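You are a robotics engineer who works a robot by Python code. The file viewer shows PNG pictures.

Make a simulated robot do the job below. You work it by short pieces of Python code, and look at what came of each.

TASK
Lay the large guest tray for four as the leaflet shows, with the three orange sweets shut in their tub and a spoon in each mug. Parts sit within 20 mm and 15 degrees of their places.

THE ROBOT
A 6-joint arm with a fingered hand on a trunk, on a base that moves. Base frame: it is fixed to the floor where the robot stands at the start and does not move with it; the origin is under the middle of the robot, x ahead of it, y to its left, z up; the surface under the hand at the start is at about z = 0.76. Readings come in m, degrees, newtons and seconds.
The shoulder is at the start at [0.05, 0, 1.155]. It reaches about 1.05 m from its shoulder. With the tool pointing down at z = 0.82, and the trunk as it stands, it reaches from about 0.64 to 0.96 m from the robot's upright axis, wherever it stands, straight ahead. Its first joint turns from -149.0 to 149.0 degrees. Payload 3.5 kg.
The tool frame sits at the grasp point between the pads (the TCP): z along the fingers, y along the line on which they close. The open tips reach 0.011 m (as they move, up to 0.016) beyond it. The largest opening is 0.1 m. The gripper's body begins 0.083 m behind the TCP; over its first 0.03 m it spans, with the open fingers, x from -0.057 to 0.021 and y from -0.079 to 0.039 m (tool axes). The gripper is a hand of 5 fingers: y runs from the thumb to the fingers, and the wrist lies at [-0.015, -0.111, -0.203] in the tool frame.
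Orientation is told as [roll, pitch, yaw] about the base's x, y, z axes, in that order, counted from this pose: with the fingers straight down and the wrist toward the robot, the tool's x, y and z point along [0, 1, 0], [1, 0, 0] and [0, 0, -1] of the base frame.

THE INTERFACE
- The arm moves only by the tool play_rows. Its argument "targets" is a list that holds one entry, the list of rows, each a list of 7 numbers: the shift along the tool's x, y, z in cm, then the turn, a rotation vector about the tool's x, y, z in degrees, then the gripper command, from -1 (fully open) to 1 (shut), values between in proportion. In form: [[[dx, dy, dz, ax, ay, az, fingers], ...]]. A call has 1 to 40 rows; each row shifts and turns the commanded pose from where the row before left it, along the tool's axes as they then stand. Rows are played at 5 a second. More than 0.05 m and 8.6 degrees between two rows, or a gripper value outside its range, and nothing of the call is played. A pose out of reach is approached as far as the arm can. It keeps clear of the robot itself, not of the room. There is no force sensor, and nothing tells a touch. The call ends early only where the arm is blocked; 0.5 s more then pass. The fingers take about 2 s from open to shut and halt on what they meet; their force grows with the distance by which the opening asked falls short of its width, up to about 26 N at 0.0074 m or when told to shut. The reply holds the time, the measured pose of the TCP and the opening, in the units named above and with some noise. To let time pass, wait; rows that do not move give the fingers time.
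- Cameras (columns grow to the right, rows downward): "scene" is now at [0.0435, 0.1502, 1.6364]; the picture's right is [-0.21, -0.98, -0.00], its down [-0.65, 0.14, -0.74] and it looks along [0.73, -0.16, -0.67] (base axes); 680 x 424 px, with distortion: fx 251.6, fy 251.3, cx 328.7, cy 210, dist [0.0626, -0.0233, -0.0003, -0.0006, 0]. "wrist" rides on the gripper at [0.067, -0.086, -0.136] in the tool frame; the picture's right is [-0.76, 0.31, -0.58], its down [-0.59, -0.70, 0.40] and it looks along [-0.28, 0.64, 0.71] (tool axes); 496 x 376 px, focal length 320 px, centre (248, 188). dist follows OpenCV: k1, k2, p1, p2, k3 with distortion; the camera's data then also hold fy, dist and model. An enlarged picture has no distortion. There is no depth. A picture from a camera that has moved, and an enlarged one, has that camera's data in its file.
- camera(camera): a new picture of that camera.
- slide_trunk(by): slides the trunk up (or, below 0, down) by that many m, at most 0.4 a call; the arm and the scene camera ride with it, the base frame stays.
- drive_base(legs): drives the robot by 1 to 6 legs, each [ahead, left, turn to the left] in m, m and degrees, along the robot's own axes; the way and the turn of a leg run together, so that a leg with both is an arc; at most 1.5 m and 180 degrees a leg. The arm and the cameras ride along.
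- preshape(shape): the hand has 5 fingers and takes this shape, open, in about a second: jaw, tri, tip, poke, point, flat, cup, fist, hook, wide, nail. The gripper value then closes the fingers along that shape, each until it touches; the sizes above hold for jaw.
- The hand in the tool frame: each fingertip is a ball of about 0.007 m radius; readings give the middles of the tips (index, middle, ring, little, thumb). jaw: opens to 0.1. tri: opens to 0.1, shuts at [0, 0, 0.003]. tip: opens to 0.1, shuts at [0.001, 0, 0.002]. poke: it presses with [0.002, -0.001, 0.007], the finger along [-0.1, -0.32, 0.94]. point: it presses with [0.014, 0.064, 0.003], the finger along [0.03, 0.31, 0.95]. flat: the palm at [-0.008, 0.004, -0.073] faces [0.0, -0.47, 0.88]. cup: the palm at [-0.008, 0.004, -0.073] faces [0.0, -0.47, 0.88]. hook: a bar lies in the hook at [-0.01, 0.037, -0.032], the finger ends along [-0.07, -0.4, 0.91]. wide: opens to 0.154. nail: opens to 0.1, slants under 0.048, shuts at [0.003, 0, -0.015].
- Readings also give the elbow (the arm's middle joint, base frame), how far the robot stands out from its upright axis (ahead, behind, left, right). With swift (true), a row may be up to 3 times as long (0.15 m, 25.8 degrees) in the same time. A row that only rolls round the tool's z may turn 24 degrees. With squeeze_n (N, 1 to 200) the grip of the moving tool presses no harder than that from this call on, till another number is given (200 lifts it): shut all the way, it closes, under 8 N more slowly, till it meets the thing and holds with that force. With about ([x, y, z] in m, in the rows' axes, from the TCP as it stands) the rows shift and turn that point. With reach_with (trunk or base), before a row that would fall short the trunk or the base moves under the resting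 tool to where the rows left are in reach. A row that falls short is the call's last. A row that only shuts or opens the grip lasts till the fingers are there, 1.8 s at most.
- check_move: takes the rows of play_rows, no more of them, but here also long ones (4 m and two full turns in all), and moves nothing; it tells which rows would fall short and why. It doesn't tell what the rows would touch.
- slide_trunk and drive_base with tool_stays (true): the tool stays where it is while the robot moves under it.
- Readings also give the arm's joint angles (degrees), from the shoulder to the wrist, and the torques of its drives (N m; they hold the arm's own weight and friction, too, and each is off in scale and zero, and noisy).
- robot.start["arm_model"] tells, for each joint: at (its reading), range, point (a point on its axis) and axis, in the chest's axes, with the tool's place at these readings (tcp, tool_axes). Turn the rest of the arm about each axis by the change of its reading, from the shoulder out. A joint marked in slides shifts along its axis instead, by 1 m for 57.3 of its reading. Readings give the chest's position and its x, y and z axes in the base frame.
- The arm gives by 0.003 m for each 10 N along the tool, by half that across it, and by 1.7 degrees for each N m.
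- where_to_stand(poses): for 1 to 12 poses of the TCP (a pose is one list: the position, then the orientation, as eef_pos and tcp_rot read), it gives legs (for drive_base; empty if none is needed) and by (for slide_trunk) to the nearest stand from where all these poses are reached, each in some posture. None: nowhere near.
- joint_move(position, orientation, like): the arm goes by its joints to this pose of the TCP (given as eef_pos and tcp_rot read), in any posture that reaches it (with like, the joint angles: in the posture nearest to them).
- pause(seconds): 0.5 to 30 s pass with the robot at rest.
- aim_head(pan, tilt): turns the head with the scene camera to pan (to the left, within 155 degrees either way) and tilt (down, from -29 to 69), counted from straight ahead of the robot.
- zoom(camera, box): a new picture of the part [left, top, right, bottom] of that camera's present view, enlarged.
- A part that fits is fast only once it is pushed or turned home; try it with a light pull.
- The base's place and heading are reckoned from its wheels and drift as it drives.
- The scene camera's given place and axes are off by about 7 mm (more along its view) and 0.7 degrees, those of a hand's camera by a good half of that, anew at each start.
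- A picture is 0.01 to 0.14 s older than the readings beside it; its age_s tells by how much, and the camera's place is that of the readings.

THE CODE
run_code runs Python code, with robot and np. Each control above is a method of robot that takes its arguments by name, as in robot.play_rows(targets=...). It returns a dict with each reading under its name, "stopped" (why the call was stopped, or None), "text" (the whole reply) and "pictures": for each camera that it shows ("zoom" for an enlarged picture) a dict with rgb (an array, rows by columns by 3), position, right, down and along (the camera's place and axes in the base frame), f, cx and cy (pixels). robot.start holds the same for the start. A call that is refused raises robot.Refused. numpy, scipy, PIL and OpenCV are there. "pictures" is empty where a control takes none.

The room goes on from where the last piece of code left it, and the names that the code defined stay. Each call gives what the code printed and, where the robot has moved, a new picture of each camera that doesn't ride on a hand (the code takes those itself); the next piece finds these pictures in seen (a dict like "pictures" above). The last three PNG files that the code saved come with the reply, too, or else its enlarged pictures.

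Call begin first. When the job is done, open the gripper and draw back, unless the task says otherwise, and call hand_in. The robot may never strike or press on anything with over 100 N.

Request:
begin()

```text
The code runs in /workdir/runs/start0.
time: 0.0
eef_pos: [0.6163, -0.4156, 1.0216]
tcp_rot: [0.0, 0.0, -0.1]
opening: 0.1
shape: jaw
fingertips: [[0.0059, 0.0548, -0.0004], [-0.0107, 0.0572, 0.0031], [-0.0282, 0.0563, -0.0003], [-0.0421, 0.0526, -0.0212], [0.0007, -0.0581, 0.0034]]
joint angles: [43.4, 96.5, 0.0, 8.6, 26.1, -69.8, -46.7]
joint torques: [-1.42, 14.99, -0.78, 0.95, 0.33, 0.66, -0.1]
elbow: [0.433, -0.3631, 1.2128]
trunk travel left (down, up): [-0.65, 0.06]
robot x, y, heading: [0.0005, 0.003, -0.1]
stands out: [0.687, 0.31, 0.31, 0.483]
chest position: [-0.0004, -0.0018, 1.1549]
chest axes: [[1.0, 0.0, -0.0005], [0.0, 1.0, 0.0004], [0.0005, -0.0004, 1.0]]
head pan, tilt: [-12.4, 42.0]
at 0 s; pictures: scene
```

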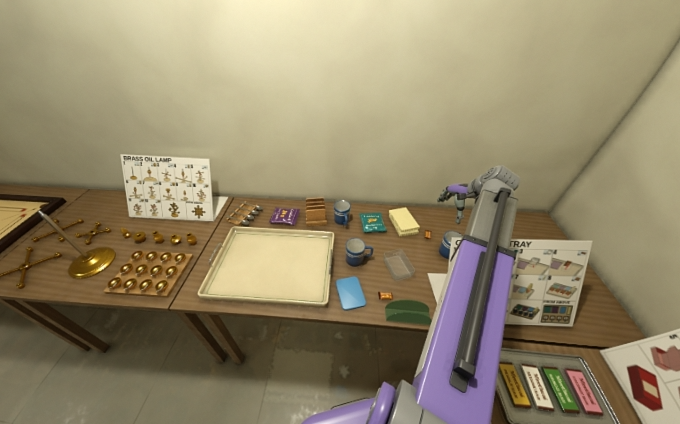

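```python
import json
from PIL import Image
print({k:v for k,v in robot.start.items() if k not in('pictures','text')})
def sv(p,name):
    Image.fromarray(p['rgb']).save(name)
r=robot.zoom(camera='scene',box=[190,180,470,340]); sv(r['pictures']['zoom'],'a.png')
print({k:v for k,v in r['pictures']['zoom'].items() if k!='rgb'}, r['pictures']['zoom']['rgb'].shape)
r=robot.zoom(camera='scene',box=[420,220,620,345]); sv(r['pictures']['zoom'],'b.png')
r=robot.camera(camera='wrist'); sv(r['pictures']['wrist'],'c.png')
```

```text
{'stopped': None, 'time': 0.0, 'eef_pos': [0.6163, -0.4156, 1.0216], 'tcp_rot': [0.0, 0.0, -0.1], 'opening': 0.1, 'shape': 'jaw', 'fingertips': [[0.0059, 0.0548, -0.0004], [-0.0107, 0.0572, 0.0031], [-0.0282, 0.0563, -0.0003], [-0.0421, 0.0526, -0.0212], [0.0007, -0.0581, 0.0034]], 'joint angles': [43.4, 96.5, 0.0, 8.6, 26.1, -69.8, -46.7], 'joint torques': [-1.42, 14.99, -0.78, 0.95, 0.33, 0.66, -0.1], 'elbow': [0.433, -0.3631, 1.2128], 'trunk travel left (down, up)': [-0.65, 0.06], 'robot x, y, heading': [0.0005, 0.003, -0.1], 'stands out': [0.687, 0.31, 0.31, 0.483], 'chest position': [-0.0004, -0.0018, 1.1549], 'chest axes': [[1.0, 0.0, -0.0005], [0.0, 1.0, 0.0004], [0.0005, -0.0004, 1.0]], 'head pan, tilt': [-12.4, 42.0], 'arm_model': {'at': [43.42, 96.45, 0.0, 8.6, 26.14, -69.84, -46.68], 'range': [[-147.0, 147.0], [38.0, 138.0], [0.0, 0.0], [0.0, 19.0], [-164.0, 164.0], [-115.0, 115.0], [-172.0, 172.0]], 'point': [[0.0494, 0.0004, -0.1297], [0.0494, 0.0004, 0.0003], [0.3092, -0.2455, 0.041], [0.4319, -0.3616, 0.0602], [0.4319, -0.3616, 0.0602], [0.5041, -0.4299, 0.0715], [0.5432, -0.4299, 0.0196]], 'axis': [[0.0005, -0.0004, -1.0], [-0.6874, -0.7263, -0.0001], [0.0, 0.0, 0.0], [0.7217, -0.683, 0.113], [0.7217, -0.683, 0.113], [-0.5808, -0.6862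, -0.4379], [0.6023, -0.0004, -0.7983]], 'slides': [False, False, False, True, False, False, False], 'tcp': [0.6154, -0.415, -0.1313], 'tool_axes': [[0.0001, 1.0, -0.0003], [1.0, -0.0001, 0.0006], [0.0006, -0.0003, -1.0]]}}
{'position': array([0.0435, 0.1502, 1.6364]), 'right': array([-2.139e-01, -9.768e-01, -2.000e-04]), 'down': array([-0.6542,  0.1435, -0.7426]), 'along': array([ 0.7254, -0.1587, -0.6698]), 'f': 621.6, 'cx': 336.5, 'cy': 90.3, 'age_s': 0.025} (423, 680, 3)
at 0 s; pictures: a.png, b.png, c.png
```

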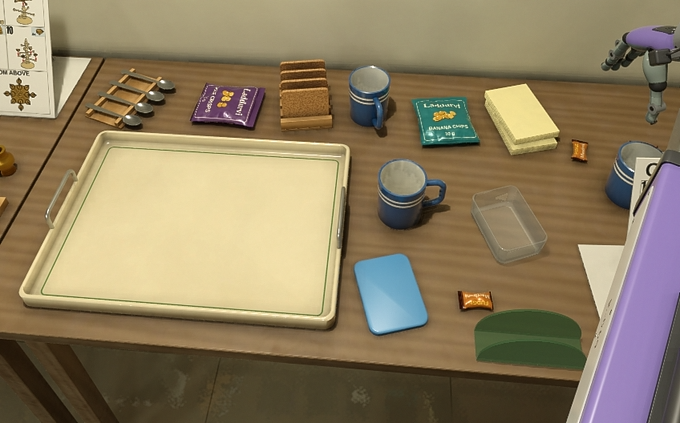

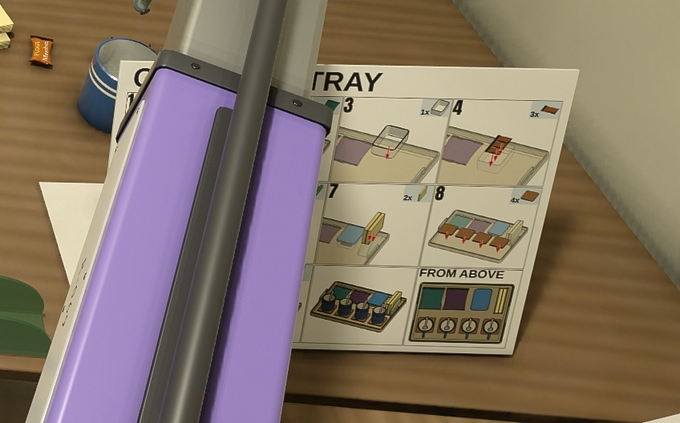

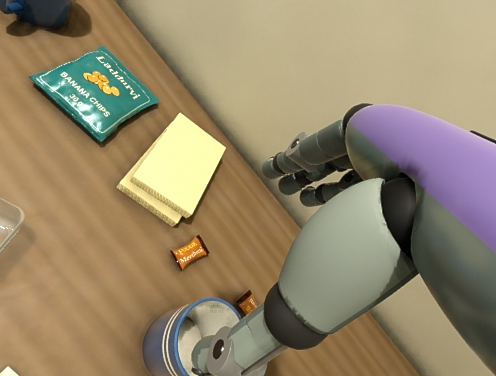

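```python
import cv2, time
from scipy.spatial.transform import Rotation as Rot
np.set_printoptions(precision=4,suppress=True)
R0=np.array([[0,1,0],[1,0,0],[0,0,-1.]]).T
def rpy2R(r): return Rot.from_euler('xyz',r,degrees=True).as_matrix()@R0
def R2rpy(R): return Rot.from_matrix(R@R0.T).as_euler('xyz',degrees=True)
S={'r':robot.start,'g':-1.0}
def upd(r):
    if 'eef_pos' in r: S['r']=r
    return r
def pose():
    r=S['r']; return np.array(r['eef_pos']),rpy2R(r['tcp_rot'])
def st(r=None):
    r=r or S['r']
    print('t',r['time'],'pos',r['eef_pos'],'rot',r['tcp_rot'],'open',r['opening'],'stop',r['stopped'],'J',r['joint angles'],'base',r['robot x, y, heading'],'trunk',r['trunk travel left (down, up)'])
def mkrows(p0,Ra,p1,Rb,g,step=0.04,astep=8.0,g0=None):
    rv=Rot.from_matrix(Ra.T@Rb).as_rotvec()
    n=int(max(1,np.ceil(np.linalg.norm(p1-p0)/step),np.ceil(np.degrees(np.linalg.norm(rv))/astep)))
    rows=[];R=Ra.copy()
    for i in range(n):
        d=R.T@((p1-p0)/n)*100
        gg=g if g0 is None else g0+(g-g0)*(i+1)/n
        rows.append([*map(float,d),*map(float,np.degrees(rv)/n),float(gg)])
        R=R@Rot.from_rotvec(rv/n).as_matrix()
    return rows
def play(rows,**kw):
    for i in range(0,len(rows),40):
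        r=upd(robot.play_rows(targets=[rows[i:i+40]],**kw))
        S['g']=rows[min(i+39,len(rows)-1)][6]
        if r['stopped']:
            print('STOPPED',r['stopped']); break
    return r
def go(p=None,R=None,g=None,step=0.04,astep=8.0,**kw):
    p0,Ra=pose()
    p=p0 if p is None else np.array(p,float)
    if R is None: R=Ra
    elif np.shape(R)==(3,): R=rpy2R(R)
    g=S['g'] if g is None else g
    return play(mkrows(p0,Ra,p,R,g,step,astep),**kw)
def chk(p,R):
    p0,Ra=pose()
    if np.shape(R)==(3,): R=rpy2R(R)
    r=robot.check_move(targets=[mkrows(p0,Ra,np.array(p,float),R,S['g'],0.1,20)])
    print(r['text'])
def zoom(box,name='a.png',cam='scene'):
    p=robot.zoom(camera=cam,box=[int(b) for b in box])['pictures']['zoom']; sv(p,name); return p
def cam(c='wrist',name=None):
    p=robot.camera(camera=c)['pictures'][c]
    if name: sv(p,name)
    return p
def ray(p,u,v):
    if 'dist' in p and p['dist'] is not None:
        K=np.array([[p['f'],0,p['cx']],[0,p.get('fy',p['f']),p['cy']],[0,0,1]])
        x,y=cv2.undistortPoints(np.array([[[u,v]]],float),K,np.array(p['dist'],float))[0,0]
    else: x,y=(u-p['cx'])/p['f'],(v-p['cy'])/p['f']
    d=np.array(p['right'])*x+np.array(p['down'])*y+np.array(p['along'])
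    return np.array(p['position']),d/np.linalg.norm(d)
def onz(p,u,v,z):
    o,d=ray(p,u,v); return o+d*(z-o[2])/d[2]
def proj(p,X):
    X=np.atleast_2d(np.array(X,float))-p['position']
    c=np.stack([X@p['right'],X@p['down'],X@p['along']],1)
    if 'dist' in p and p['dist'] is not None:
        K=np.array([[p['f'],0,p['cx']],[0,p.get('fy',p['f']),p['cy']],[0,0,1]])
        return cv2.projectPoints(c,np.zeros(3),np.zeros(3),K,np.array(p['dist'],float))[0][:,0]
    return np.stack([c[:,0]/c[:,2]*p['f']+p['cx'],c[:,1]/c[:,2]*p['f']+p['cy']],1)
def tri(obs):
    A=np.zeros((3,3));b=np.zeros(3);L=[]
    for p,u,v in obs:
        o,d=ray(p,u,v);M=np.eye(3)-np.outer(d,d);A+=M;b+=M@o;L.append((o,M))
    X=np.linalg.solve(A,b)
    return X,[round(float(np.linalg.norm(M@(X-o))),4) for o,M in L]
print({k:v for k,v in robot.start['pictures']['scene'].items() if k!='rgb'})
go([0.62,-0.40,1.12]);st()
go([0.72,0.0,1.12]);st()
go([0.66,0.30,1.12]);st()
z=zoom([430,225,600,335],'a.png')
```

```text
{'position': array([0.0435, 0.1502, 1.6364]), 'right': array([-0.2139, -0.9768, -0.0002]), 'down': array([-0.6542,  0.1435, -0.7426]), 'along': array([ 0.7254, -0.1587, -0.6698]), 'f': 251.6, 'cx': 328.7, 'cy': 210.0, 'fy': 251.3, 'dist': array([ 0.0626, -0.0233, -0.0003, -0.0006,  0.    ]), 'model': 'radial', 'age_s': 0.025}
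t 1.1 pos [0.6198, -0.3986, 1.1216] rot [0.0, 0.1, -0.1] open 0.1 stop None J [42.0, 105.3, 0.0, 9.2, 24.3, -77.3, -41.4] base [0.0005, 0.003, -0.1] trunk [-0.65, 0.06]
t 4.5 pos [0.7155, -0.0013, 1.1198] rot [0.0, 0.1, -0.1] open 0.1 stop None J [1.7, 107.0, 0.0, 5.7, 1.1, -70.0, -1.7] base [0.0005, 0.003, -0.1] trunk [-0.65, 0.06]
t 6.6 pos [0.6637, 0.2994, 1.1192] rot [-0.1, 0.0, -0.2] open 0.1 stop None J [-29.5, 106.4, 0.0, 6.9, -18.1, -73.9, 29.5] base [0.0005, 0.003, -0.1] trunk [-0.65, 0.06]
at 7 s; pictures: scene, a.png
```

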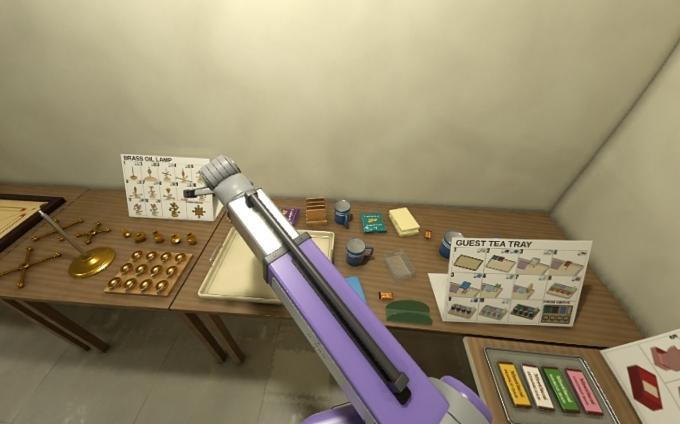

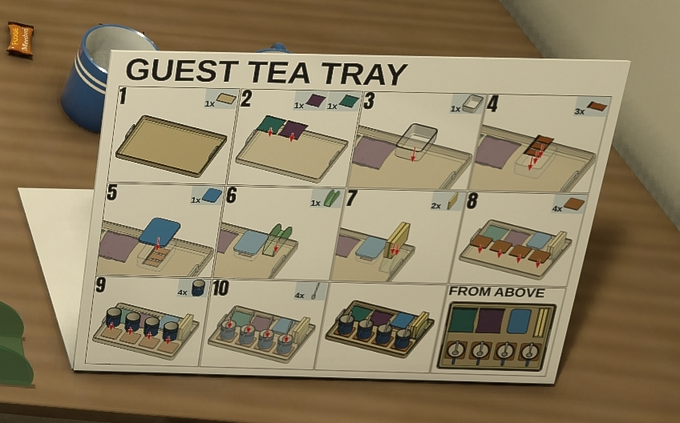

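```python
z=zoom([448,245,522,298],'a.png')
z=zoom([514,245,590,300],'b.png')
z=zoom([536,296,580,326],'c.png'); zl=z
```

```text
at 7 s; pictures: a.png, b.png, c.png
```

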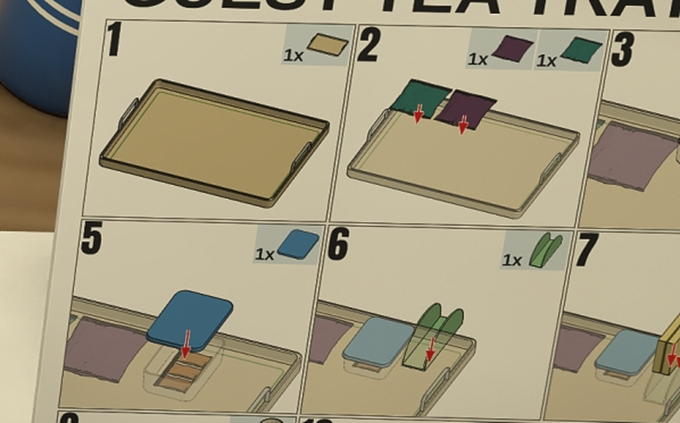

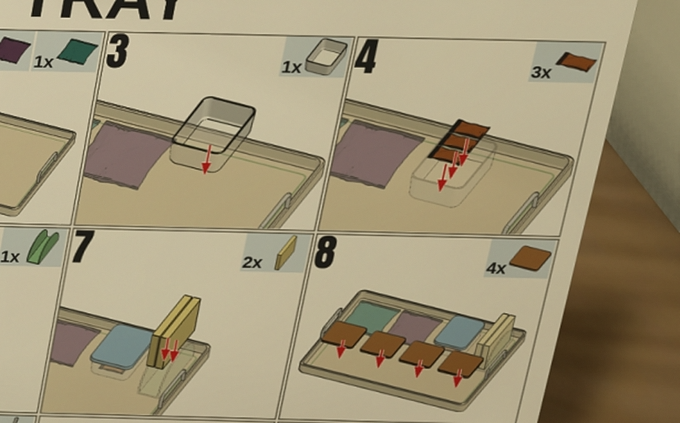

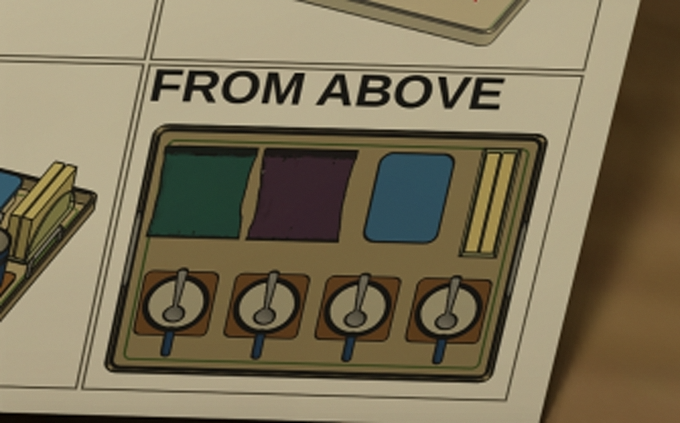

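```python
z=zoom([444,291,512,326],'a.png')
z=zoom([500,294,550,326],'b.png')
z=zoom([476,268,546,302],'c.png')
```

```text
at 7 s; pictures: a.png, b.png, c.png
```

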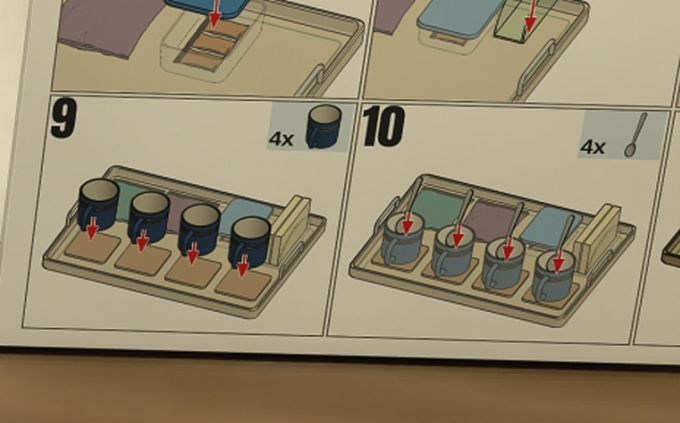

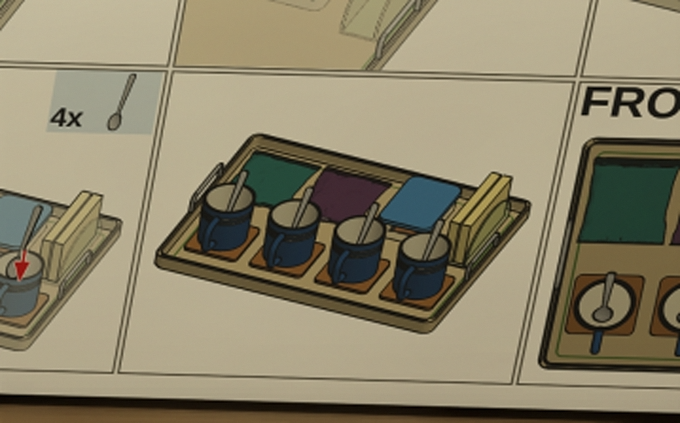

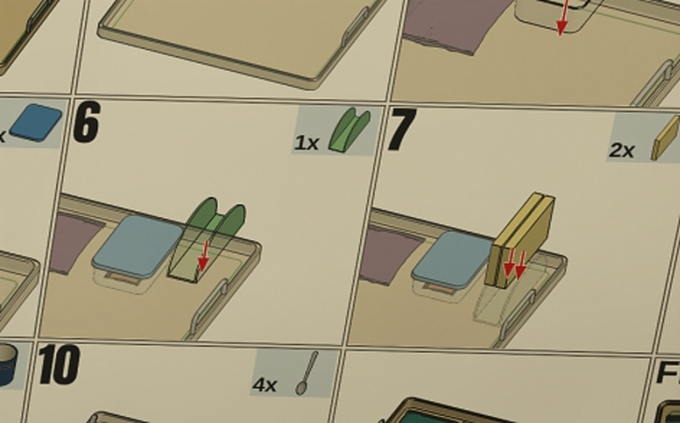

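```python
s0=robot.start['pictures']['scene']
for n,(u,v) in dict(trayFL=(198,297),trayFR=(328,306),trayBR=(335,233),trayBL=(234,228),edge1=(170,310),edge2=(420,332),back=(400,205),mug1=(355,260),mug2=(342,220),mug3=(450,255),tub=(399,266),lid=(351,293),holder=(408,318),leafL=(443,322),leafR=(572,327),nap=(404,222),teal=(373,222),purple=(285,216),rack=(316,218),spoons=(245,213),side=(465,338)).items():
    print(n,onz(s0,u,v,0.76))
z=zoom([330,190,470,280],'a.png')
z=zoom([325,255,445,335],'b.png')
z=zoom([290,190,370,240],'c.png')
```

```text
trayFL [0.6257 0.5182 0.76  ]
trayFR [0.484  0.0565 0.76  ]
trayBR [ 0.8278 -0.0518  0.76  ]
trayBL [0.9638 0.412  0.76  ]
edge1 [0.5955 0.6047 0.76  ]
edge2 [ 0.3322 -0.2251  0.76  ]
back [ 0.9504 -0.4346  0.76  ]
mug1 [ 0.6584 -0.0987  0.76  ]
mug2 [ 0.9058 -0.1062  0.76  ]
mug3 [ 0.5993 -0.504   0.76  ]
tub [ 0.5911 -0.268   0.76  ]
lid [ 0.5154 -0.0395  0.76  ]
holder [ 0.3835 -0.2072  0.76  ]
leafL [ 0.3468 -0.318   0.76  ]
leafR [ 0.2469 -0.7272  0.76  ]
nap [ 0.8272 -0.4001  0.76  ]
teal [ 0.8595 -0.2519  0.76  ]
purple [0.9956 0.1681 0.76  ]
rack [0.9476 0.0177 0.76  ]
spoons [1.0616 0.3641 0.76  ]
side [ 0.2859 -0.3591  0.76  ]
at 7 s; pictures: a.png, b.png, c.png
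```

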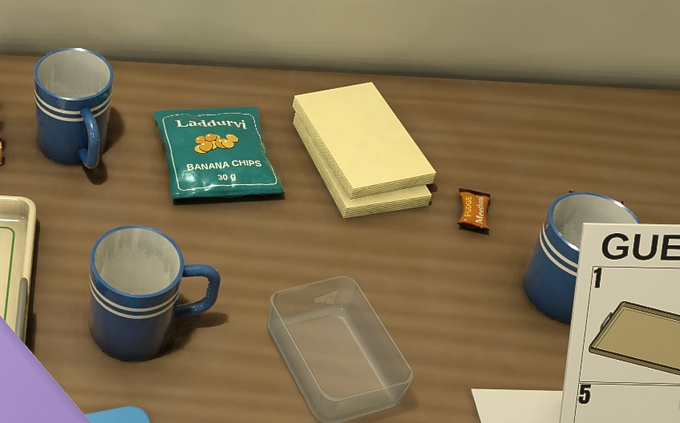

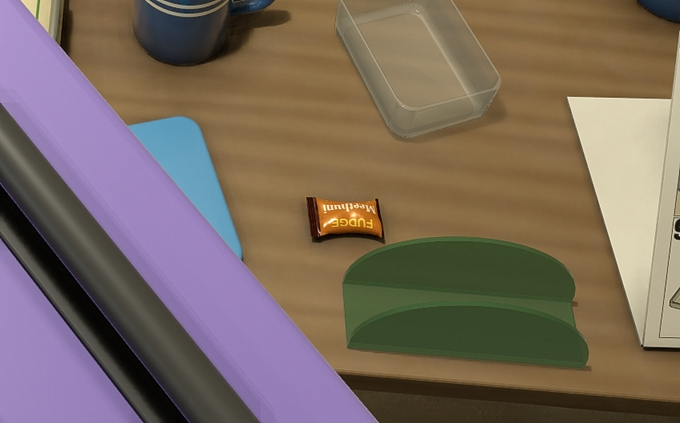

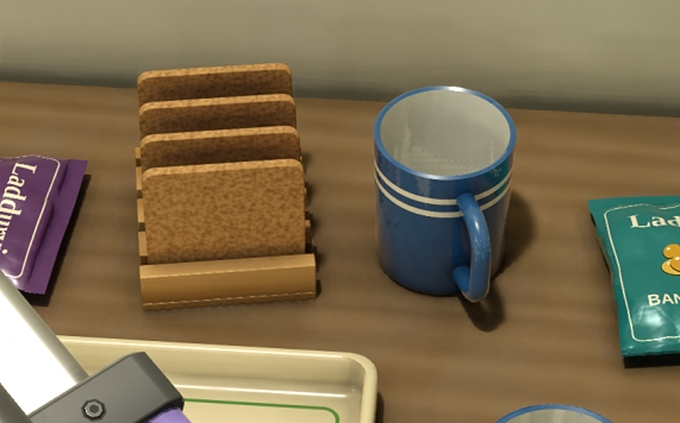

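```python
ims=[]
for pan in (-150,-85,85,150):
    r=upd(robot.aim_head(pan=pan,tilt=50)); ims.append(cam('scene')['rgb'])
Image.fromarray(np.vstack([np.hstack(ims[:2]),np.hstack(ims[2:])])).save('a.png')
r=upd(robot.aim_head(pan=-30,tilt=50)); print(r['text'])
```

```text
time: 18.8
eef_pos: [0.6639, 0.2994, 1.1192]
tcp_rot: [0.0, 0.1, -0.1]
opening: 0.1
shape: jaw
fingertips: [[0.0059, 0.0548, -0.0004], [-0.0107, 0.0572, 0.0031], [-0.0282, 0.0563, -0.0003], [-0.0421, 0.0526, -0.0212], [0.0007, -0.0581, 0.0034]]
joint angles: [-29.5, 106.4, 0.0, 6.9, -17.9, -73.9, 29.5]
joint torques: [-1.92, 13.61, -0.98, 4.88, -0.71, 0.8, -0.12]
elbow: [0.4653, 0.2347, 1.2973]
trunk travel left (down, up): [-0.65, 0.06]
robot x, y, heading: [0.0005, 0.003, -0.1]
stands out: [0.734, 0.31, 0.385, 0.31]
chest position: [0.0008, 0.0015, 1.154]
chest axes: [[1.0, 0.0, -0.0007], [0.0, 1.0, -0.0013], [0.0007, 0.0013, 1.0]]
head pan, tilt: [-29.9, 49.9]
at 19 s; pictures: scene, a.png
```

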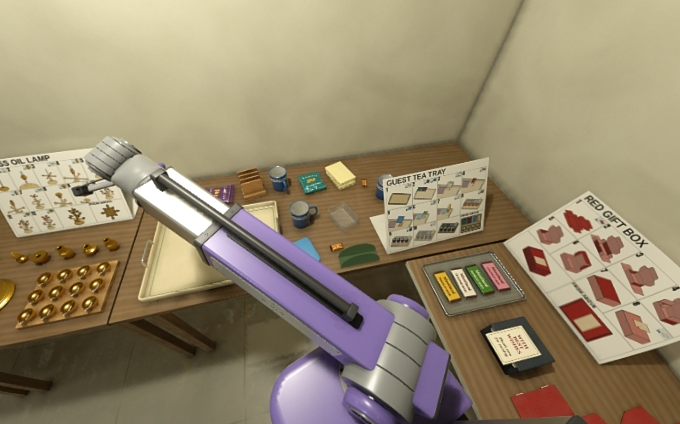

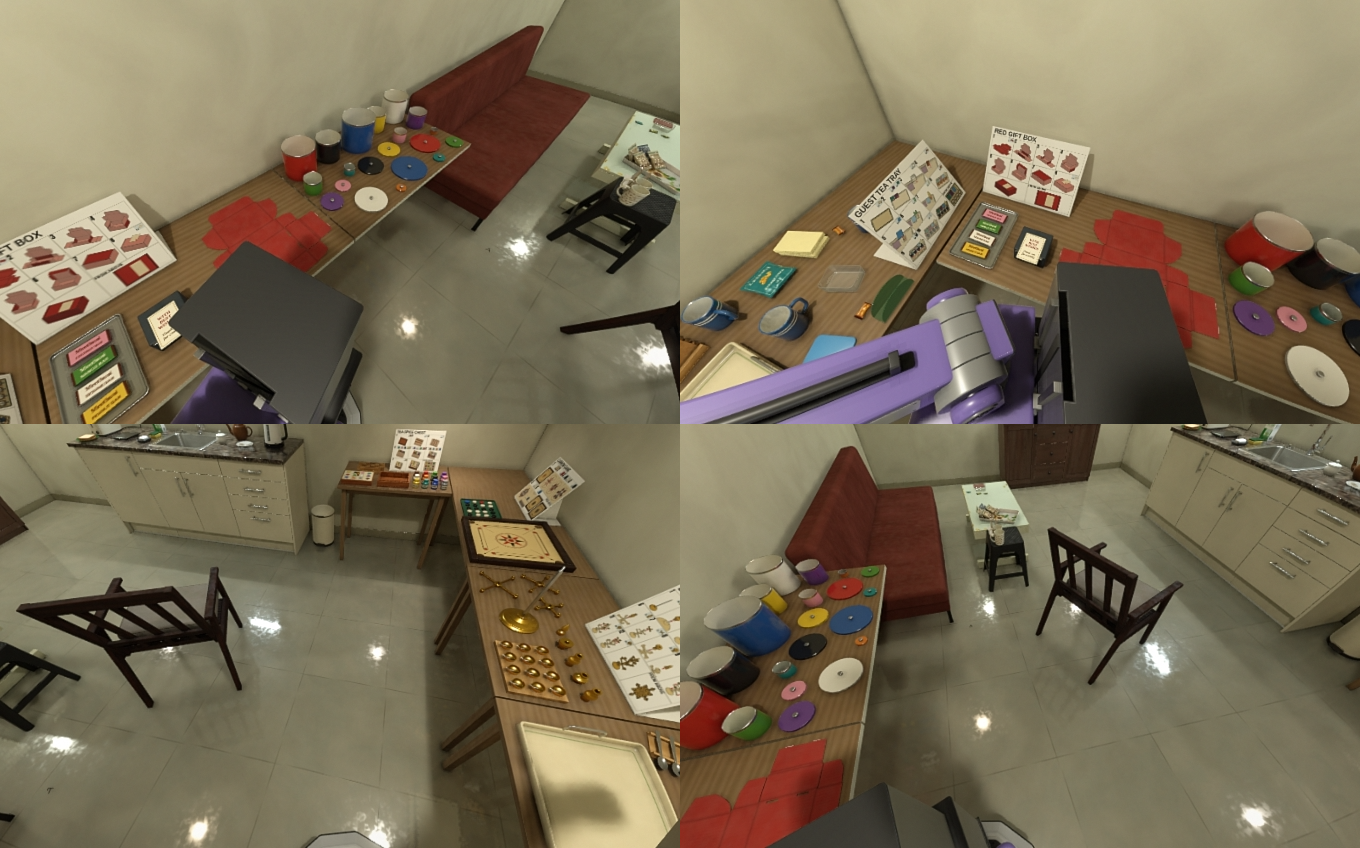

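```python
go([0.72,0.0,1.12]); go([0.62,-0.38,1.12],[0,0,-45]); st()
w1=cam('wrist','a.png')
print({k:v for k,v in w1.items() if k!='rgb'})
Rtc=np.stack([w1['right'],w1['down'],w1['along']],1); p,R=pose(); Rtc=R.T@Rtc; ptc=R.T@(w1['position']-p); print(Rtc,ptc)
```

```text
t 23.9 pos [0.6225, -0.3769, 1.1204] rot [0.1, -0.2, -45.0] open 0.1 stop None J [32.6, 106.5, 0.0, 6.7, -7.9, -70.0, 12.8] base [0.0005, 0.003, -0.1] trunk [-0.65, 0.06]
{'position': array([ 0.6104, -0.2672,  1.2566]), 'right': array([-0.3226, -0.7498,  0.5777]), 'down': array([-0.9118,  0.0824, -0.4022]), 'along': array([ 0.2541, -0.6566, -0.7103]), 'f': 319.8, 'cx': 248.0, 'cy': 188.0, 'age_s': 0.05}
[[-0.7573 -0.5872 -0.2859]
 [ 0.3041 -0.7044  0.6415]
 [-0.578   0.3987  0.712 ]] [ 0.0693 -0.0856 -0.1364]
at 24 s; pictures: scene, a.png
```

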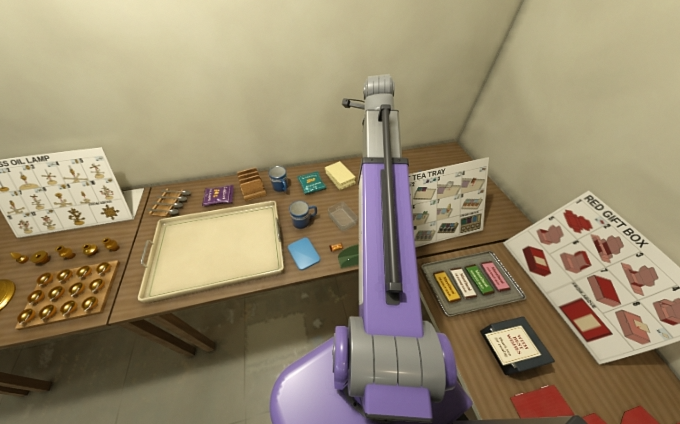

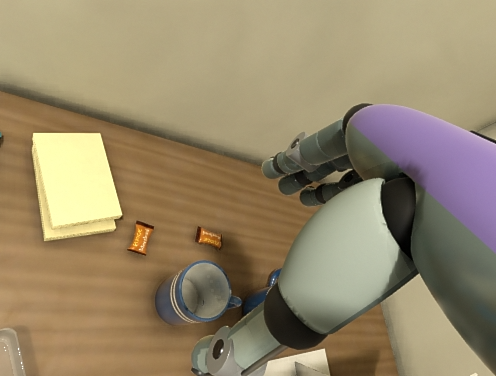

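```python
def look(x,y,zc,yaw,pitch=37,roll=0):
    R=rpy2R([roll,pitch,yaw]); p=np.array([x,y,zc])-R@ptc
    return p,R
p,R=look(0.55,-0.58,1.27,-45); print(p); chk(p,R)
go(p,R); st(); w2=cam('wrist','a.png')
```

```text
[ 0.4914 -0.6193  1.1095]
every row is in reach
fingertips at the last pose, as now bent (base frame): [[0.528, -0.647, 1.078], [0.515, -0.659, 1.074], [0.505, -0.672, 1.077], [0.501, -0.69, 1.096], [0.459, -0.586, 1.144]]
t 26.0 pos [0.4896, -0.6206, 1.1088] rot [-0.2, 36.9, -45.2] open 0.1 stop None J [55.2, 103.1, 0.0, 19.3, -0.1, -102.9, -10.2] base [0.0005, 0.003, -0.1] trunk [-0.65, 0.06]
at 26 s; pictures: scene, a.png
```

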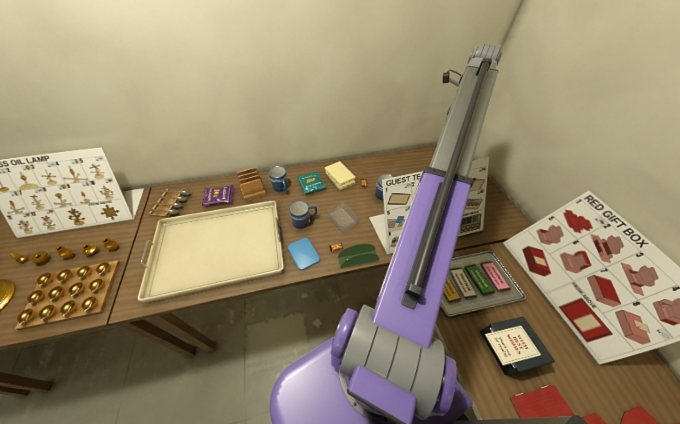

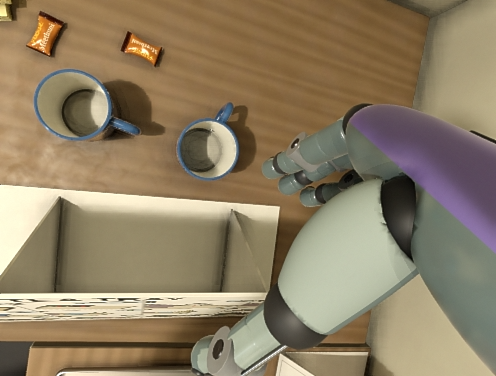

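```python
W=[]
def snap(name=None):
    upd(robot.pause(seconds=0.5))
    p=cam('wrist',name); p['tp'],p['tR']=pose(); p['base']=S['r']['robot x, y, heading']; return p
W.append(snap())
for (x,y,zc,yaw,pitch) in [(0.70,-0.42,1.22,-45,37),(0.76,-0.30,1.18,-20,30),(0.70,-0.30,1.18,40,20),(0.70,-0.10,1.18,-70,30),(0.80,-0.08,1.18,-30,37),(0.62,-0.15,1.15,-10,37),(0.62,0.0,1.15,-10,0),(0.80,0.15,1.18,-20,30)]:
    p,R=look(x,y,zc,yaw,pitch)
    r=go(p,R); st(); W.append(snap())
def mosaic(L,name,n=3):
    L=[l['rgb'] if isinstance(l,dict) else l for l in L]
    while len(L)%n: L.append(np.zeros_like(L[0]))
    Image.fromarray(np.vstack([np.hstack(L[i:i+n]) for i in range(0,len(L),n)])).save(name)
mosaic(W,'a.png')
```

```text
t 28.5 pos [0.6442, -0.4585, 1.0633] rot [0.3, 37.0, -44.9] open 0.1 stop None J [39.1, 100.0, 0.0, 18.0, 0.2, -100.0, 5.9] base [0.0005, 0.003, -0.1] trunk [-0.65, 0.06]
t 30.4 pos [0.7415, -0.3674, 1.0193] rot [0.0, 30.6, -19.9] open 0.1 stop None J [28.9, 96.9, 0.0, 18.2, 1.0, -90.6, -9.0] base [0.0005, 0.003, -0.1] trunk [-0.65, 0.06]
t 32.7 pos [0.7697, -0.3331, 1.0213] rot [-0.3, 20.1, 37.3] open 0.1 stop None J [27.5, 96.9, 0.0, 18.0, 15.0, -89.3, -64.1] base [0.0005, 0.003, -0.1] trunk [-0.65, 0.06]
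t 36.5 pos [0.6371, -0.1277, 1.0194] rot [-0.1, 29.9, -70.3] open 0.1 stop None J [13.5, 99.3, 0.0, 6.8, -6.1, -95.5, 55.9] base [0.0005, 0.003, -0.1] trunk [-0.65, 0.06]
t 38.7 pos [0.7516, -0.1353, 1.02] rot [-0.3, 36.9, -29.6] open 0.1 stop None J [12.8, 97.3, 0.0, 15.3, -0.1, -97.3, 16.8] base [0.0005, 0.003, -0.1] trunk [-0.65, 0.06]
t 40.9 pos [0.5967, -0.2124, 0.9883] rot [0.5, 36.9, -10.1] open 0.1 stop None J [22.3, 95.9, 0.0, 8.3, 0.4, -95.8, -12.0] base [0.0005, 0.003, -0.1] trunk [-0.65, 0.06]
t 43.8 pos [0.6904, -0.0842, 1.0126] rot [-0.3, -0.1, -9.6] open 0.1001 stop None J [8.6, 96.5, 0.0, 3.3, -1.0, -59.4, 1.1] base [0.0005, 0.003, -0.1] trunk [-0.65, 0.06]
t 45.8 pos [0.7829, 0.0825, 1.0187] rot [0.2, 30.3, -20.1] open 0.1001 stop None J [-5.1, 97.5, 0.0, 14.9, -2.7, -91.2, 25.0] base [0.0005, 0.003, -0.1] trunk [-0.65, 0.06]
at 46 s; pictures: scene, a.png
```

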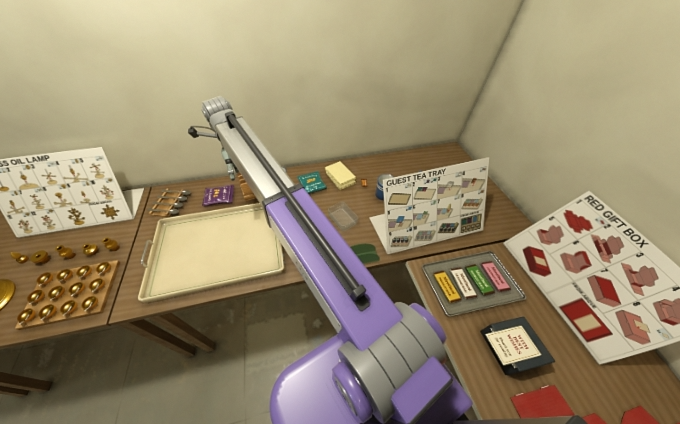

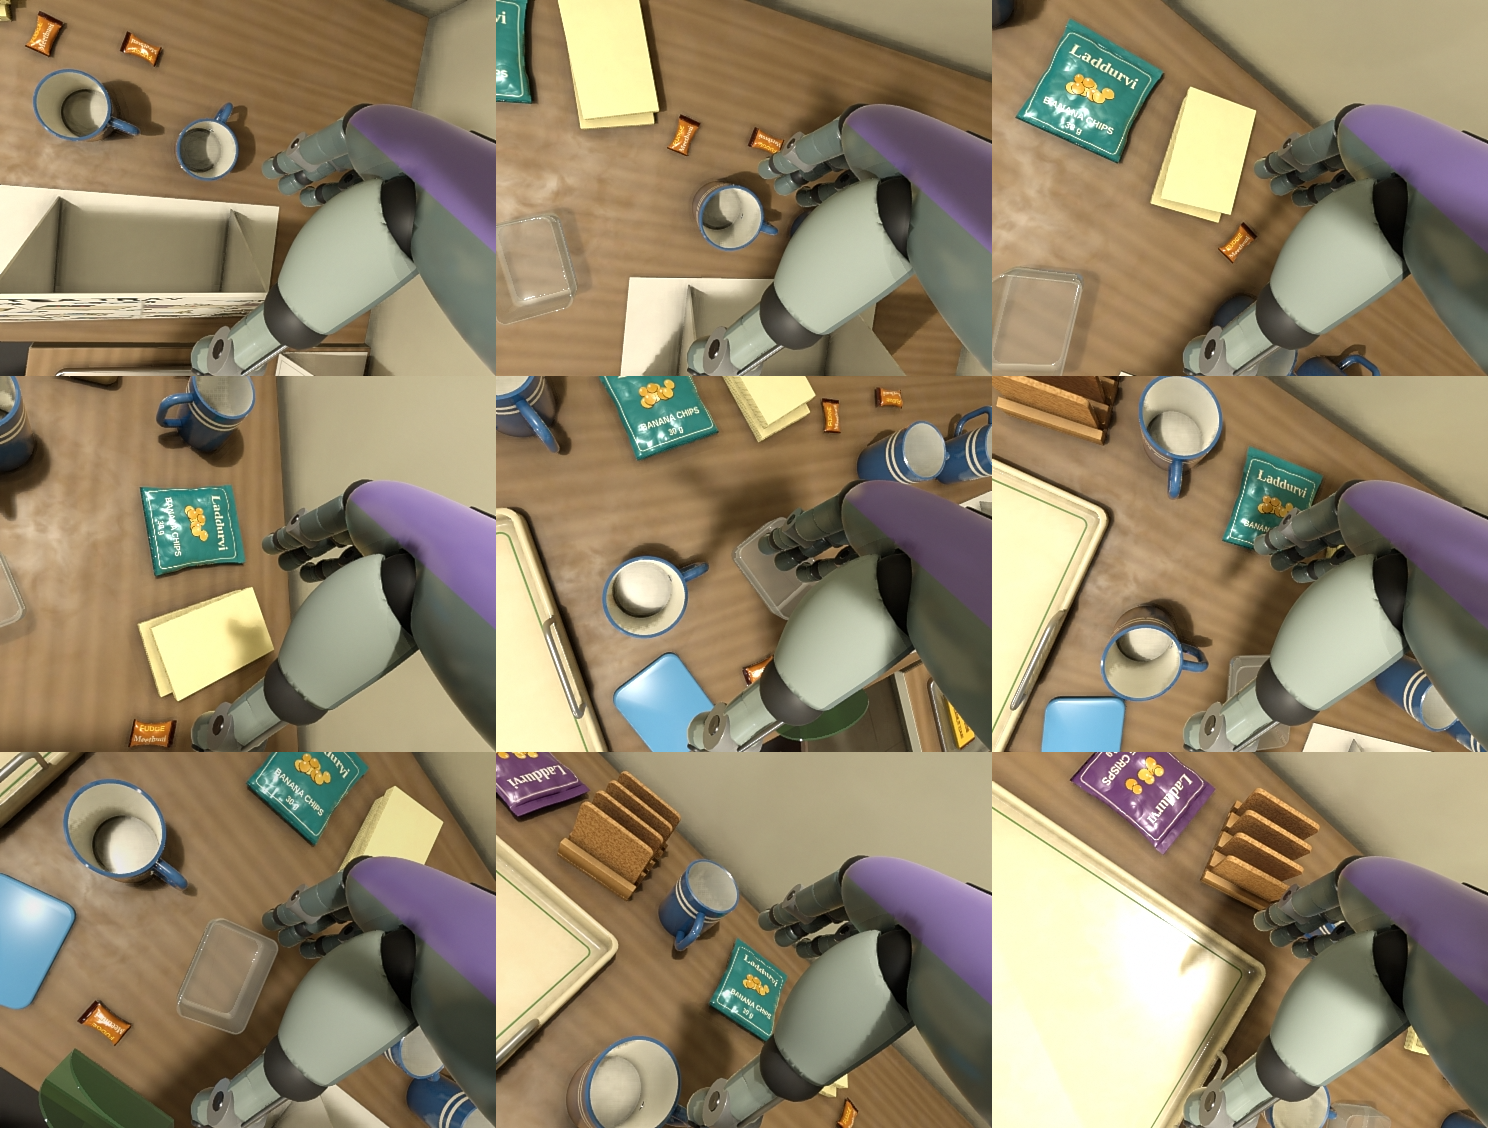

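```python
from scipy.optimize import least_squares
for w in W:
    Rc=np.stack([w['right'],w['down'],w['along']],1)
    print(Rot.from_matrix(Rtc.T@w['tR'].T@Rc).as_rotvec(degrees=True), w['tR'].T@(w['position']-w['tp']))
hm=np.full((376,496),255,np.uint8)
cv2.fillPoly(hm,[np.array([(255,160),(295,125),(340,100),(380,95),(496,130),(496,376),(183,376),(185,335),(255,295),(290,225),(262,195)])],0)
sift=cv2.SIFT_create(contrastThreshold=0.015)
def feats(p,mask=None,up=2):
    g=cv2.cvtColor(p['rgb'],cv2.COLOR_RGB2GRAY)
    g=cv2.resize(g,None,fx=up,fy=up,interpolation=cv2.INTER_CUBIC)
    m=None if mask is None else cv2.resize(mask,None,fx=up,fy=up,interpolation=cv2.INTER_NEAREST)
    k,d=sift.detectAndCompute(g,m)
    return (np.array([q.pt for q in k])-0.25+0.5)/up-0.5,d
F=[feats(w,hm) for w in W]
bf=cv2.BFMatcher()
M=[]
for i in range(len(W)):
    for j in range(i+1,len(W)):
        n=0
        for a,b in bf.knnMatch(F[i][1],F[j][1],k=2):
            if a.distance<0.75*b.distance:
                ui,uj=F[i][0][a.queryIdx],F[j][0][a.trainIdx]
                X,e=tri([(W[i],*ui),(W[j],*uj)])
                if max(e)<0.006 and 0.73<X[2]<0.9: M.append((i,j,ui,uj,X,e[0])); n+=1
        if n: print(i,j,n,end='; ')
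print(len(M),np.median([m[5] for m in M]))
```

```text
[ 0.0321 -0.2494 -0.0107] [ 0.0695 -0.0849 -0.1356]
[ 0.1016 -0.0491 -0.2501] [ 0.0687 -0.086  -0.1353]
[ 0.1794 -0.0376 -0.1178] [ 0.0678 -0.0865 -0.1349]
[ 0.0111 -0.0659 -0.0421] [ 0.0683 -0.0845 -0.1368]
[ 0.0396 -0.0948 -0.2152] [ 0.0677 -0.087  -0.1348]
[ 0.1324 -0.1914  0.011 ] [ 0.069  -0.0867 -0.1355]
[ 0.0313 -0.1596 -0.2086] [ 0.0689 -0.0874 -0.1361]
[ 0.1074 -0.1372 -0.0847] [ 0.0674 -0.0861 -0.1357]
[ 0.0876 -0.0917 -0.197 ] [ 0.0678 -0.088  -0.135 ]
0 1 16; 0 2 4; 0 3 4; 0 4 4; 1 2 13; 1 3 28; 1 4 10; 1 5 4; 1 6 8; 2 3 151; 2 4 20; 2 5 27; 2 6 28; 2 7 5; 3 4 21; 3 5 19; 3 6 26; 3 7 9; 3 8 1; 4 5 28; 4 6 83; 4 7 24; 4 8 1; 5 6 23; 5 7 9; 5 8 6; 6 7 27; 7 8 8; 607 0.0014
at 46 s; pictures: none, as the robot has not moved
```

```python
def camRt(p): return np.stack([p['right'],p['down'],p['along']],1),np.array(p['position'])
def resid(x,W,M,ret=False):
    dR=Rot.from_rotvec(x[:3]).as_matrix();dt=x[3:6];fs=1+x[6]
    C=[]
    for k,w in enumerate(W):
        R,t=camRt(w);e=x[7+6*k:13+6*k]
        C.append((R@dR@Rot.from_rotvec(e[:3]).as_matrix(),t+R@dt+e[3:]))
    Rs=np.array([c[0] for c in C]);ts=np.array([c[1] for c in C])
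    I=np.array([m[0] for m in M]);J=np.array([m[1] for m in M])
    def dirs(U,K):
        d=np.c_[(U-[248,188])/(319.8*fs),np.ones(len(U))];d=np.einsum('nij,nj->ni',Rs[K],d);return d/np.linalg.norm(d,axis=1,keepdims=True)
    a=dirs(np.array([m[2] for m in M]),I);b=dirs(np.array([m[3] for m in M]),J)
    n=np.cross(a,b);n/=np.linalg.norm(n,axis=1,keepdims=True)
    e=((ts[J]-ts[I])*n).sum(1)
    pr=np.concatenate([x[:3]/0.007,x[3:6]/0.004,[x[6]/0.003]]+[np.r_[x[7+6*k:10+6*k]/0.0017,x[10+6*k:13+6*k]/0.0007] for k in range(len(W))])
    r=e/0.0005
    if ret: return e,C
    return np.r_[np.sign(r)*np.sqrt(np.log1p(r*r)),pr]
sol=least_squares(resid,np.zeros(7+6*len(W)),args=(W,M),x_scale=1e-3)
x=sol.x;print(np.degrees(x[:3]),x[3:7]);e,C=resid(x,W,M,True);print(np.median(abs(e)))
print(np.sqrt(np.diag(np.linalg.inv(sol.jac.T@sol.jac)))[:7])
print(x[7:].reshape(-1,6))
```

```text
[ 0.0233 -0.0875 -0.021 ] [-0.0032  0.0036 -0.0008 -0.002 ]
0.00026899099597571855
[0.0024 0.0018 0.0017 0.0012 0.001  0.0019 0.0026]
[[ 0.0009 -0.0003 -0.0003  0.0002  0.0001  0.0003]
 [-0.0003 -0.0001 -0.0001 -0.0003 -0.0001  0.    ]
 [ 0.0007 -0.0014 -0.0006  0.0001  0.0006 -0.0001]
 [-0.0012 -0.001  -0.     -0.0001 -0.     -0.0012]
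 [-0.0002 -0.      0.0003 -0.      0.0001  0.0003]
 [-0.0002  0.0002  0.0001  0.0001  0.     -0.    ]
 [-0.0002  0.0014  0.0001 -0.0001 -0.0005  0.0001]
 [ 0.0001  0.0003  0.0002 -0.      0.      0.0005]
 [ 0.0004  0.0008  0.0003  0.0002 -0.0002  0.0002]]
at 46 s; pictures: none, as the robot has not moved
```

```python
HE=x[:7].copy()
def corr(p):
    if p.get('corr'): return p
    R,t=camRt(p);q=dict(p);R2=R@Rot.from_rotvec(HE[:3]).as_matrix()
    q['position']=t+R@HE[3:6];q['right'],q['down'],q['along']=R2.T;q['corr']=True
    return q
def setcam(p,R,t):
    q=dict(p);q['position']=t;q['right'],q['down'],q['along']=R.T;q['corr']=True;return q
Wc=[setcam(w,*c) for w,c in zip(W,C)]
P3=np.array([tri([(Wc[m[0]],*m[2]),(Wc[m[1]],*m[3])])[0] for m in M])
print(np.histogram(P3[:,2],bins=np.arange(0.74,0.87,0.004)))
def snap(name=None,wait=True):
    if wait: upd(robot.pause(seconds=0.5))
    p=corr(cam('wrist',name)); p['tp'],p['tR']=pose(); p['base']=S['r']['robot x, y, heading']; return p
def wzoom(box,name='a.png'):
    p=corr(zoom(box,name,'wrist')); p['tp'],p['tR']=pose(); return p
def draw(p,pts,name='a.png',up=2,rad=None,lines=None):
    im=cv2.resize(p['rgb'],None,fx=up,fy=up,interpolation=cv2.INTER_CUBIC).copy()
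    if pts is not None and len(pts):
      for X,uv in zip(pts,proj(p,pts)):
        c=tuple(int(round(a)) for a in (uv+0.5)*up-0.5)
        cv2.circle(im,c,2,(255,0,0),-1)
        if rad: cv2.circle(im,c,int(up*rad*p['f']/((np.array(X)-p['position'])@p['along'])),(255,0,0),1)
    for L in (lines or []):
        uv=((proj(p,L)+0.5)*up-0.5)
        cv2.polylines(im,[np.round(uv*16).astype(np.int32)],False,(255,0,255),1,cv2.LINE_AA,4)
    if name: Image.fromarray(im).save(name)
    return im
def tips():
    p,R=pose(); return p+np.array(S['r']['fingertips'])@R.T
w=snap(); draw(w,tips(),'a.png',rad=0.007)
# top-down mosaic in table frame
th=np.radians(-17.6); U=np.array([np.cos(th),np.sin(th),0]);Wv=np.array([-np.sin(th),np.cos(th),0])
def ortho(p,c,z,size=(0.3,0.3),res=0.0005,yaw=0,name=None,grid=0.02,mask=None):
    # image up = +x(yaw), image right = -y(yaw); c=(x,y) centre in base frame
    a=np.radians(yaw);u=np.array([np.cos(a),np.sin(a),0]);v=np.array([-np.sin(a),np.cos(a),0])
    nh,nw=int(round(size[0]/res)),int(round(size[1]/res))
    ii,jj=np.mgrid[0:nh,0:nw]
    X=np.array([c[0],c[1],z])+((nh/2-ii)*res)[...,None]*u+((nw/2-jj)*res)[...,None]*v
    uv=proj(p,X.reshape(-1,3)).reshape(nh,nw,2).astype(np.float32)
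    im=cv2.remap(p['rgb'],uv[...,0],uv[...,1],cv2.INTER_CUBIC)
    if name: Image.fromarray(im).save(name)
    return im
```

```text
(array([  3,   2,   2,  11,  21,  19,  39,  39,  43,  69,  87, 141,  59,
        12,   5,   8,   3,   0,   5,   6,   6,   5,   2,   2,   1,   4,
         0,   1,   2,   2,   0,   1]), array([0.74 , 0.744, 0.748, 0.752, 0.756, 0.76 , 0.764, 0.768, 0.772,
       0.776, 0.78 , 0.784, 0.788, 0.792, 0.796, 0.8  , 0.804, 0.808,
       0.812, 0.816, 0.82 , 0.824, 0.828, 0.832, 0.836, 0.84 , 0.844,
       0.848, 0.852, 0.856, 0.86 , 0.864, 0.868]))
at 47 s; pictures: scene, a.png
```

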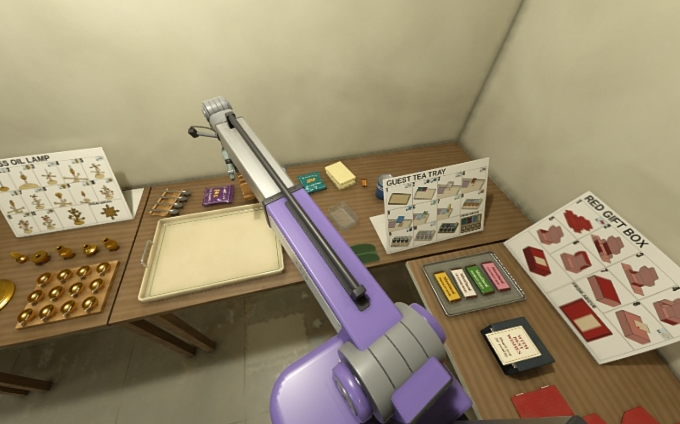

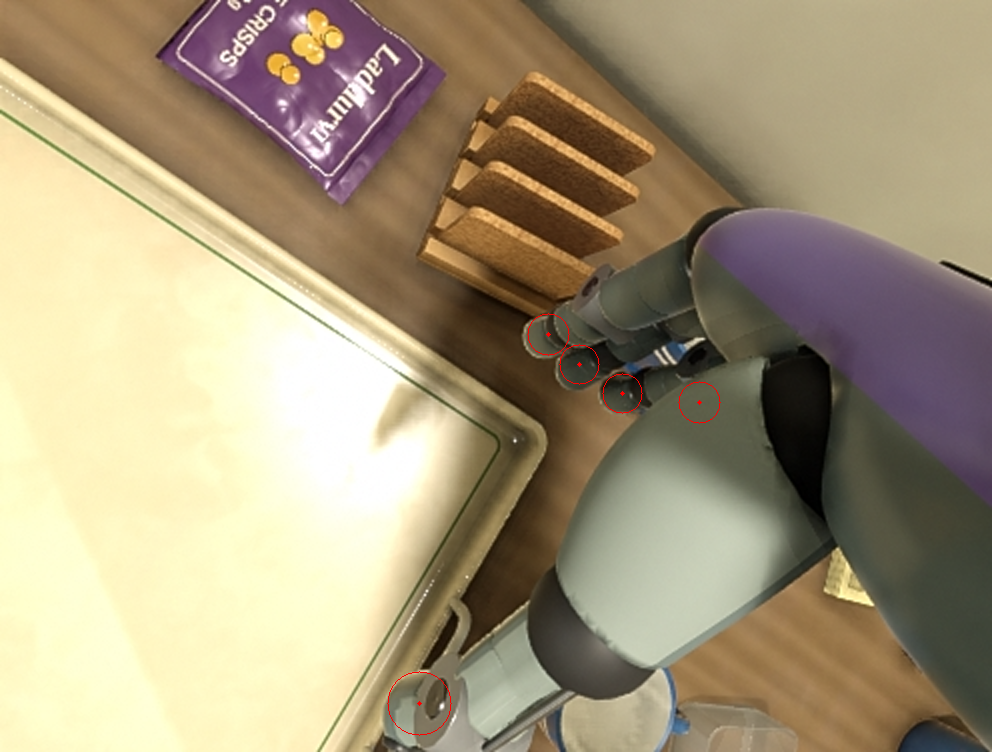

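```python
go([0.70,0.0,1.12],[0,10,0]); st()
def T(u,w,z=0): return U*u+Wv*w+np.array([0,0,z])
def toT(X): X=np.array(X); return np.array([X[...,:2]@U[:2],X[...,:2]@Wv[:2],X[...,2]]).T if X.shape[-1]==3 else np.array([X@U[:2],X@Wv[:2]]).T
TH=-17.6
def drive_to(u,w,hd=0,**kw):
    bx,by,h=S['r']['robot x, y, heading'];tg=T(u,w)[:2]-[bx,by];a=np.radians(h)
    dh=TH+hd-h
    leg=[float(tg[0]*np.cos(a)+tg[1]*np.sin(a)),float(-tg[0]*np.sin(a)+tg[1]*np.cos(a)),0.0]
    legs=[]
    if np.linalg.norm(tg)>0.004: legs.append(leg)
    if abs(dh)>1.0: legs.append([0.0,0.0,float(dh)])
    if not legs: return S['r']
    r=upd(robot.drive_base(legs=legs,**kw))
    b=r['robot x, y, heading']; print('base T',toT(np.array(b[:2])),b[2]-TH,r['stopped']); return r
drive_to(-0.22,0.15); st()
upd(robot.aim_head(pan=-15,tilt=42));
```

```text
t 48.1 pos [0.6981, -0.0008, 1.1228] rot [-0.2, 9.7, 0.2] open 0.1001 stop None J [1.6, 108.1, 0.0, 7.0, 0.7, -80.8, -1.9] base [0.0005, 0.003, -0.1] trunk [-0.65, 0.06]
base T [-0.2174  0.1485] 0.3000000000000007 None
t 51.0 pos [0.5026, -0.006, 1.1228] rot [-0.2, 10.0, -17.6] open 0.1001 stop None J [1.6, 108.1, 0.0, 7.0, 0.7, -81.0, -1.7] base [-0.1623, 0.2073, -17.3] trunk [-0.65, 0.06]
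at 52 s; pictures: scene
```

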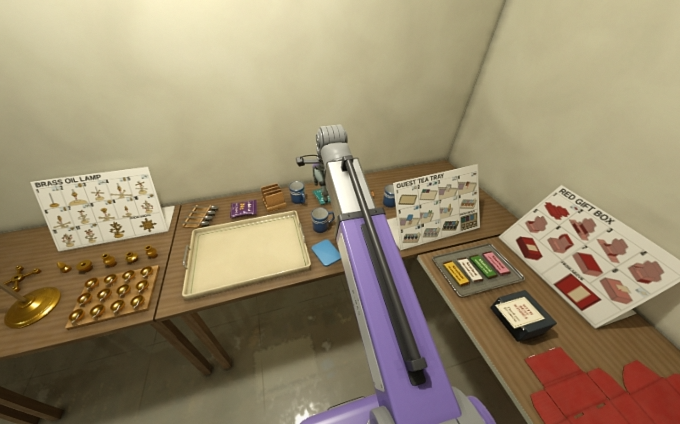

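```python
s1=seen['scene']
for n,(u,v) in dict(g1=(498,236),g2=(597,327),l1=(401,250),l2=(480,227),o1=(58,251),o2=(168,231)).items(): print(n,toT(onz(s1,u,v,0.76)))
print(toT(tri([(s1,477,164),(s0,593,241)])[0]),toT(tri([(s1,393,183),(s0,451,238)])[0]),toT(tri([(s1,148,166),(s0,208,158)])[0]),toT(tri([(s1,30,179),(s0,121,154)])[0]))
def RT(r=0,p=0,y=0): return rpy2R([r,p,y+TH])
def goT(u,w,z,R=None,**kw): return go(T(u,w,z),R,**kw)
def stT():
    r=S['r'];p,R=pose();e=R2rpy(R)
    print('T',toT(p),'rpy',np.round([e[0],e[1],e[2]-TH],1),'open',r['opening'],'J',r['joint angles'],'stop',r['stopped'],'t',r['time'])
chk(T(0.22,-0.50,1.03),RT(0,0,-10))
```

```text
g1 [ 0.3935 -0.6617  0.76  ]
g2 [-0.032  -0.6736  0.76  ]
l1 [ 0.4297 -0.1975  0.76  ]
l2 [ 0.4629 -0.6236  0.76  ]
o1 [0.8121 1.2214 0.76  ]
o2 [0.8191 0.8046 0.76  ]
[ 0.5901 -0.5856  1.0385] [ 0.5783 -0.1838  1.021 ] [1.0062 0.8246 1.0045] [1.0197 1.2641 0.9957]
every row is in reach
fingertips at the last pose, as now bent (base frame): [[0.111, -0.564, 1.03], [0.105, -0.58, 1.026], [0.097, -0.595, 1.03], [0.087, -0.607, 1.051], [0.008, -0.517, 1.027]]
at 52 s; pictures: scene
```

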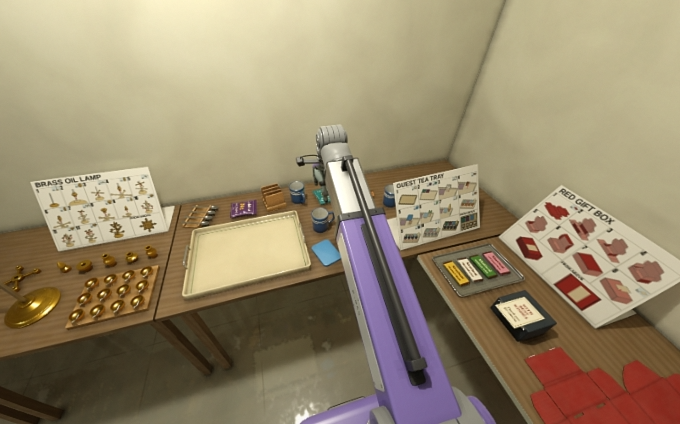

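```python
goT(0.40,-0.20,1.13,RT(0,0,-5)); goT(0.22,-0.48,1.10,RT(0,0,-5)); goT(0.22,-0.50,1.03,RT(0,0,-10)); stT()
w=snap('a.png')
```

```text
T [ 0.2199 -0.498   1.0304] rpy [-0.3  0.2 -9.8] open 0.1001 J [66.8, 96.5, 0.0, 12.7, 31.0, -76.2, -59.1] stop None t 58.3
at 59 s; pictures: scene, a.png
```

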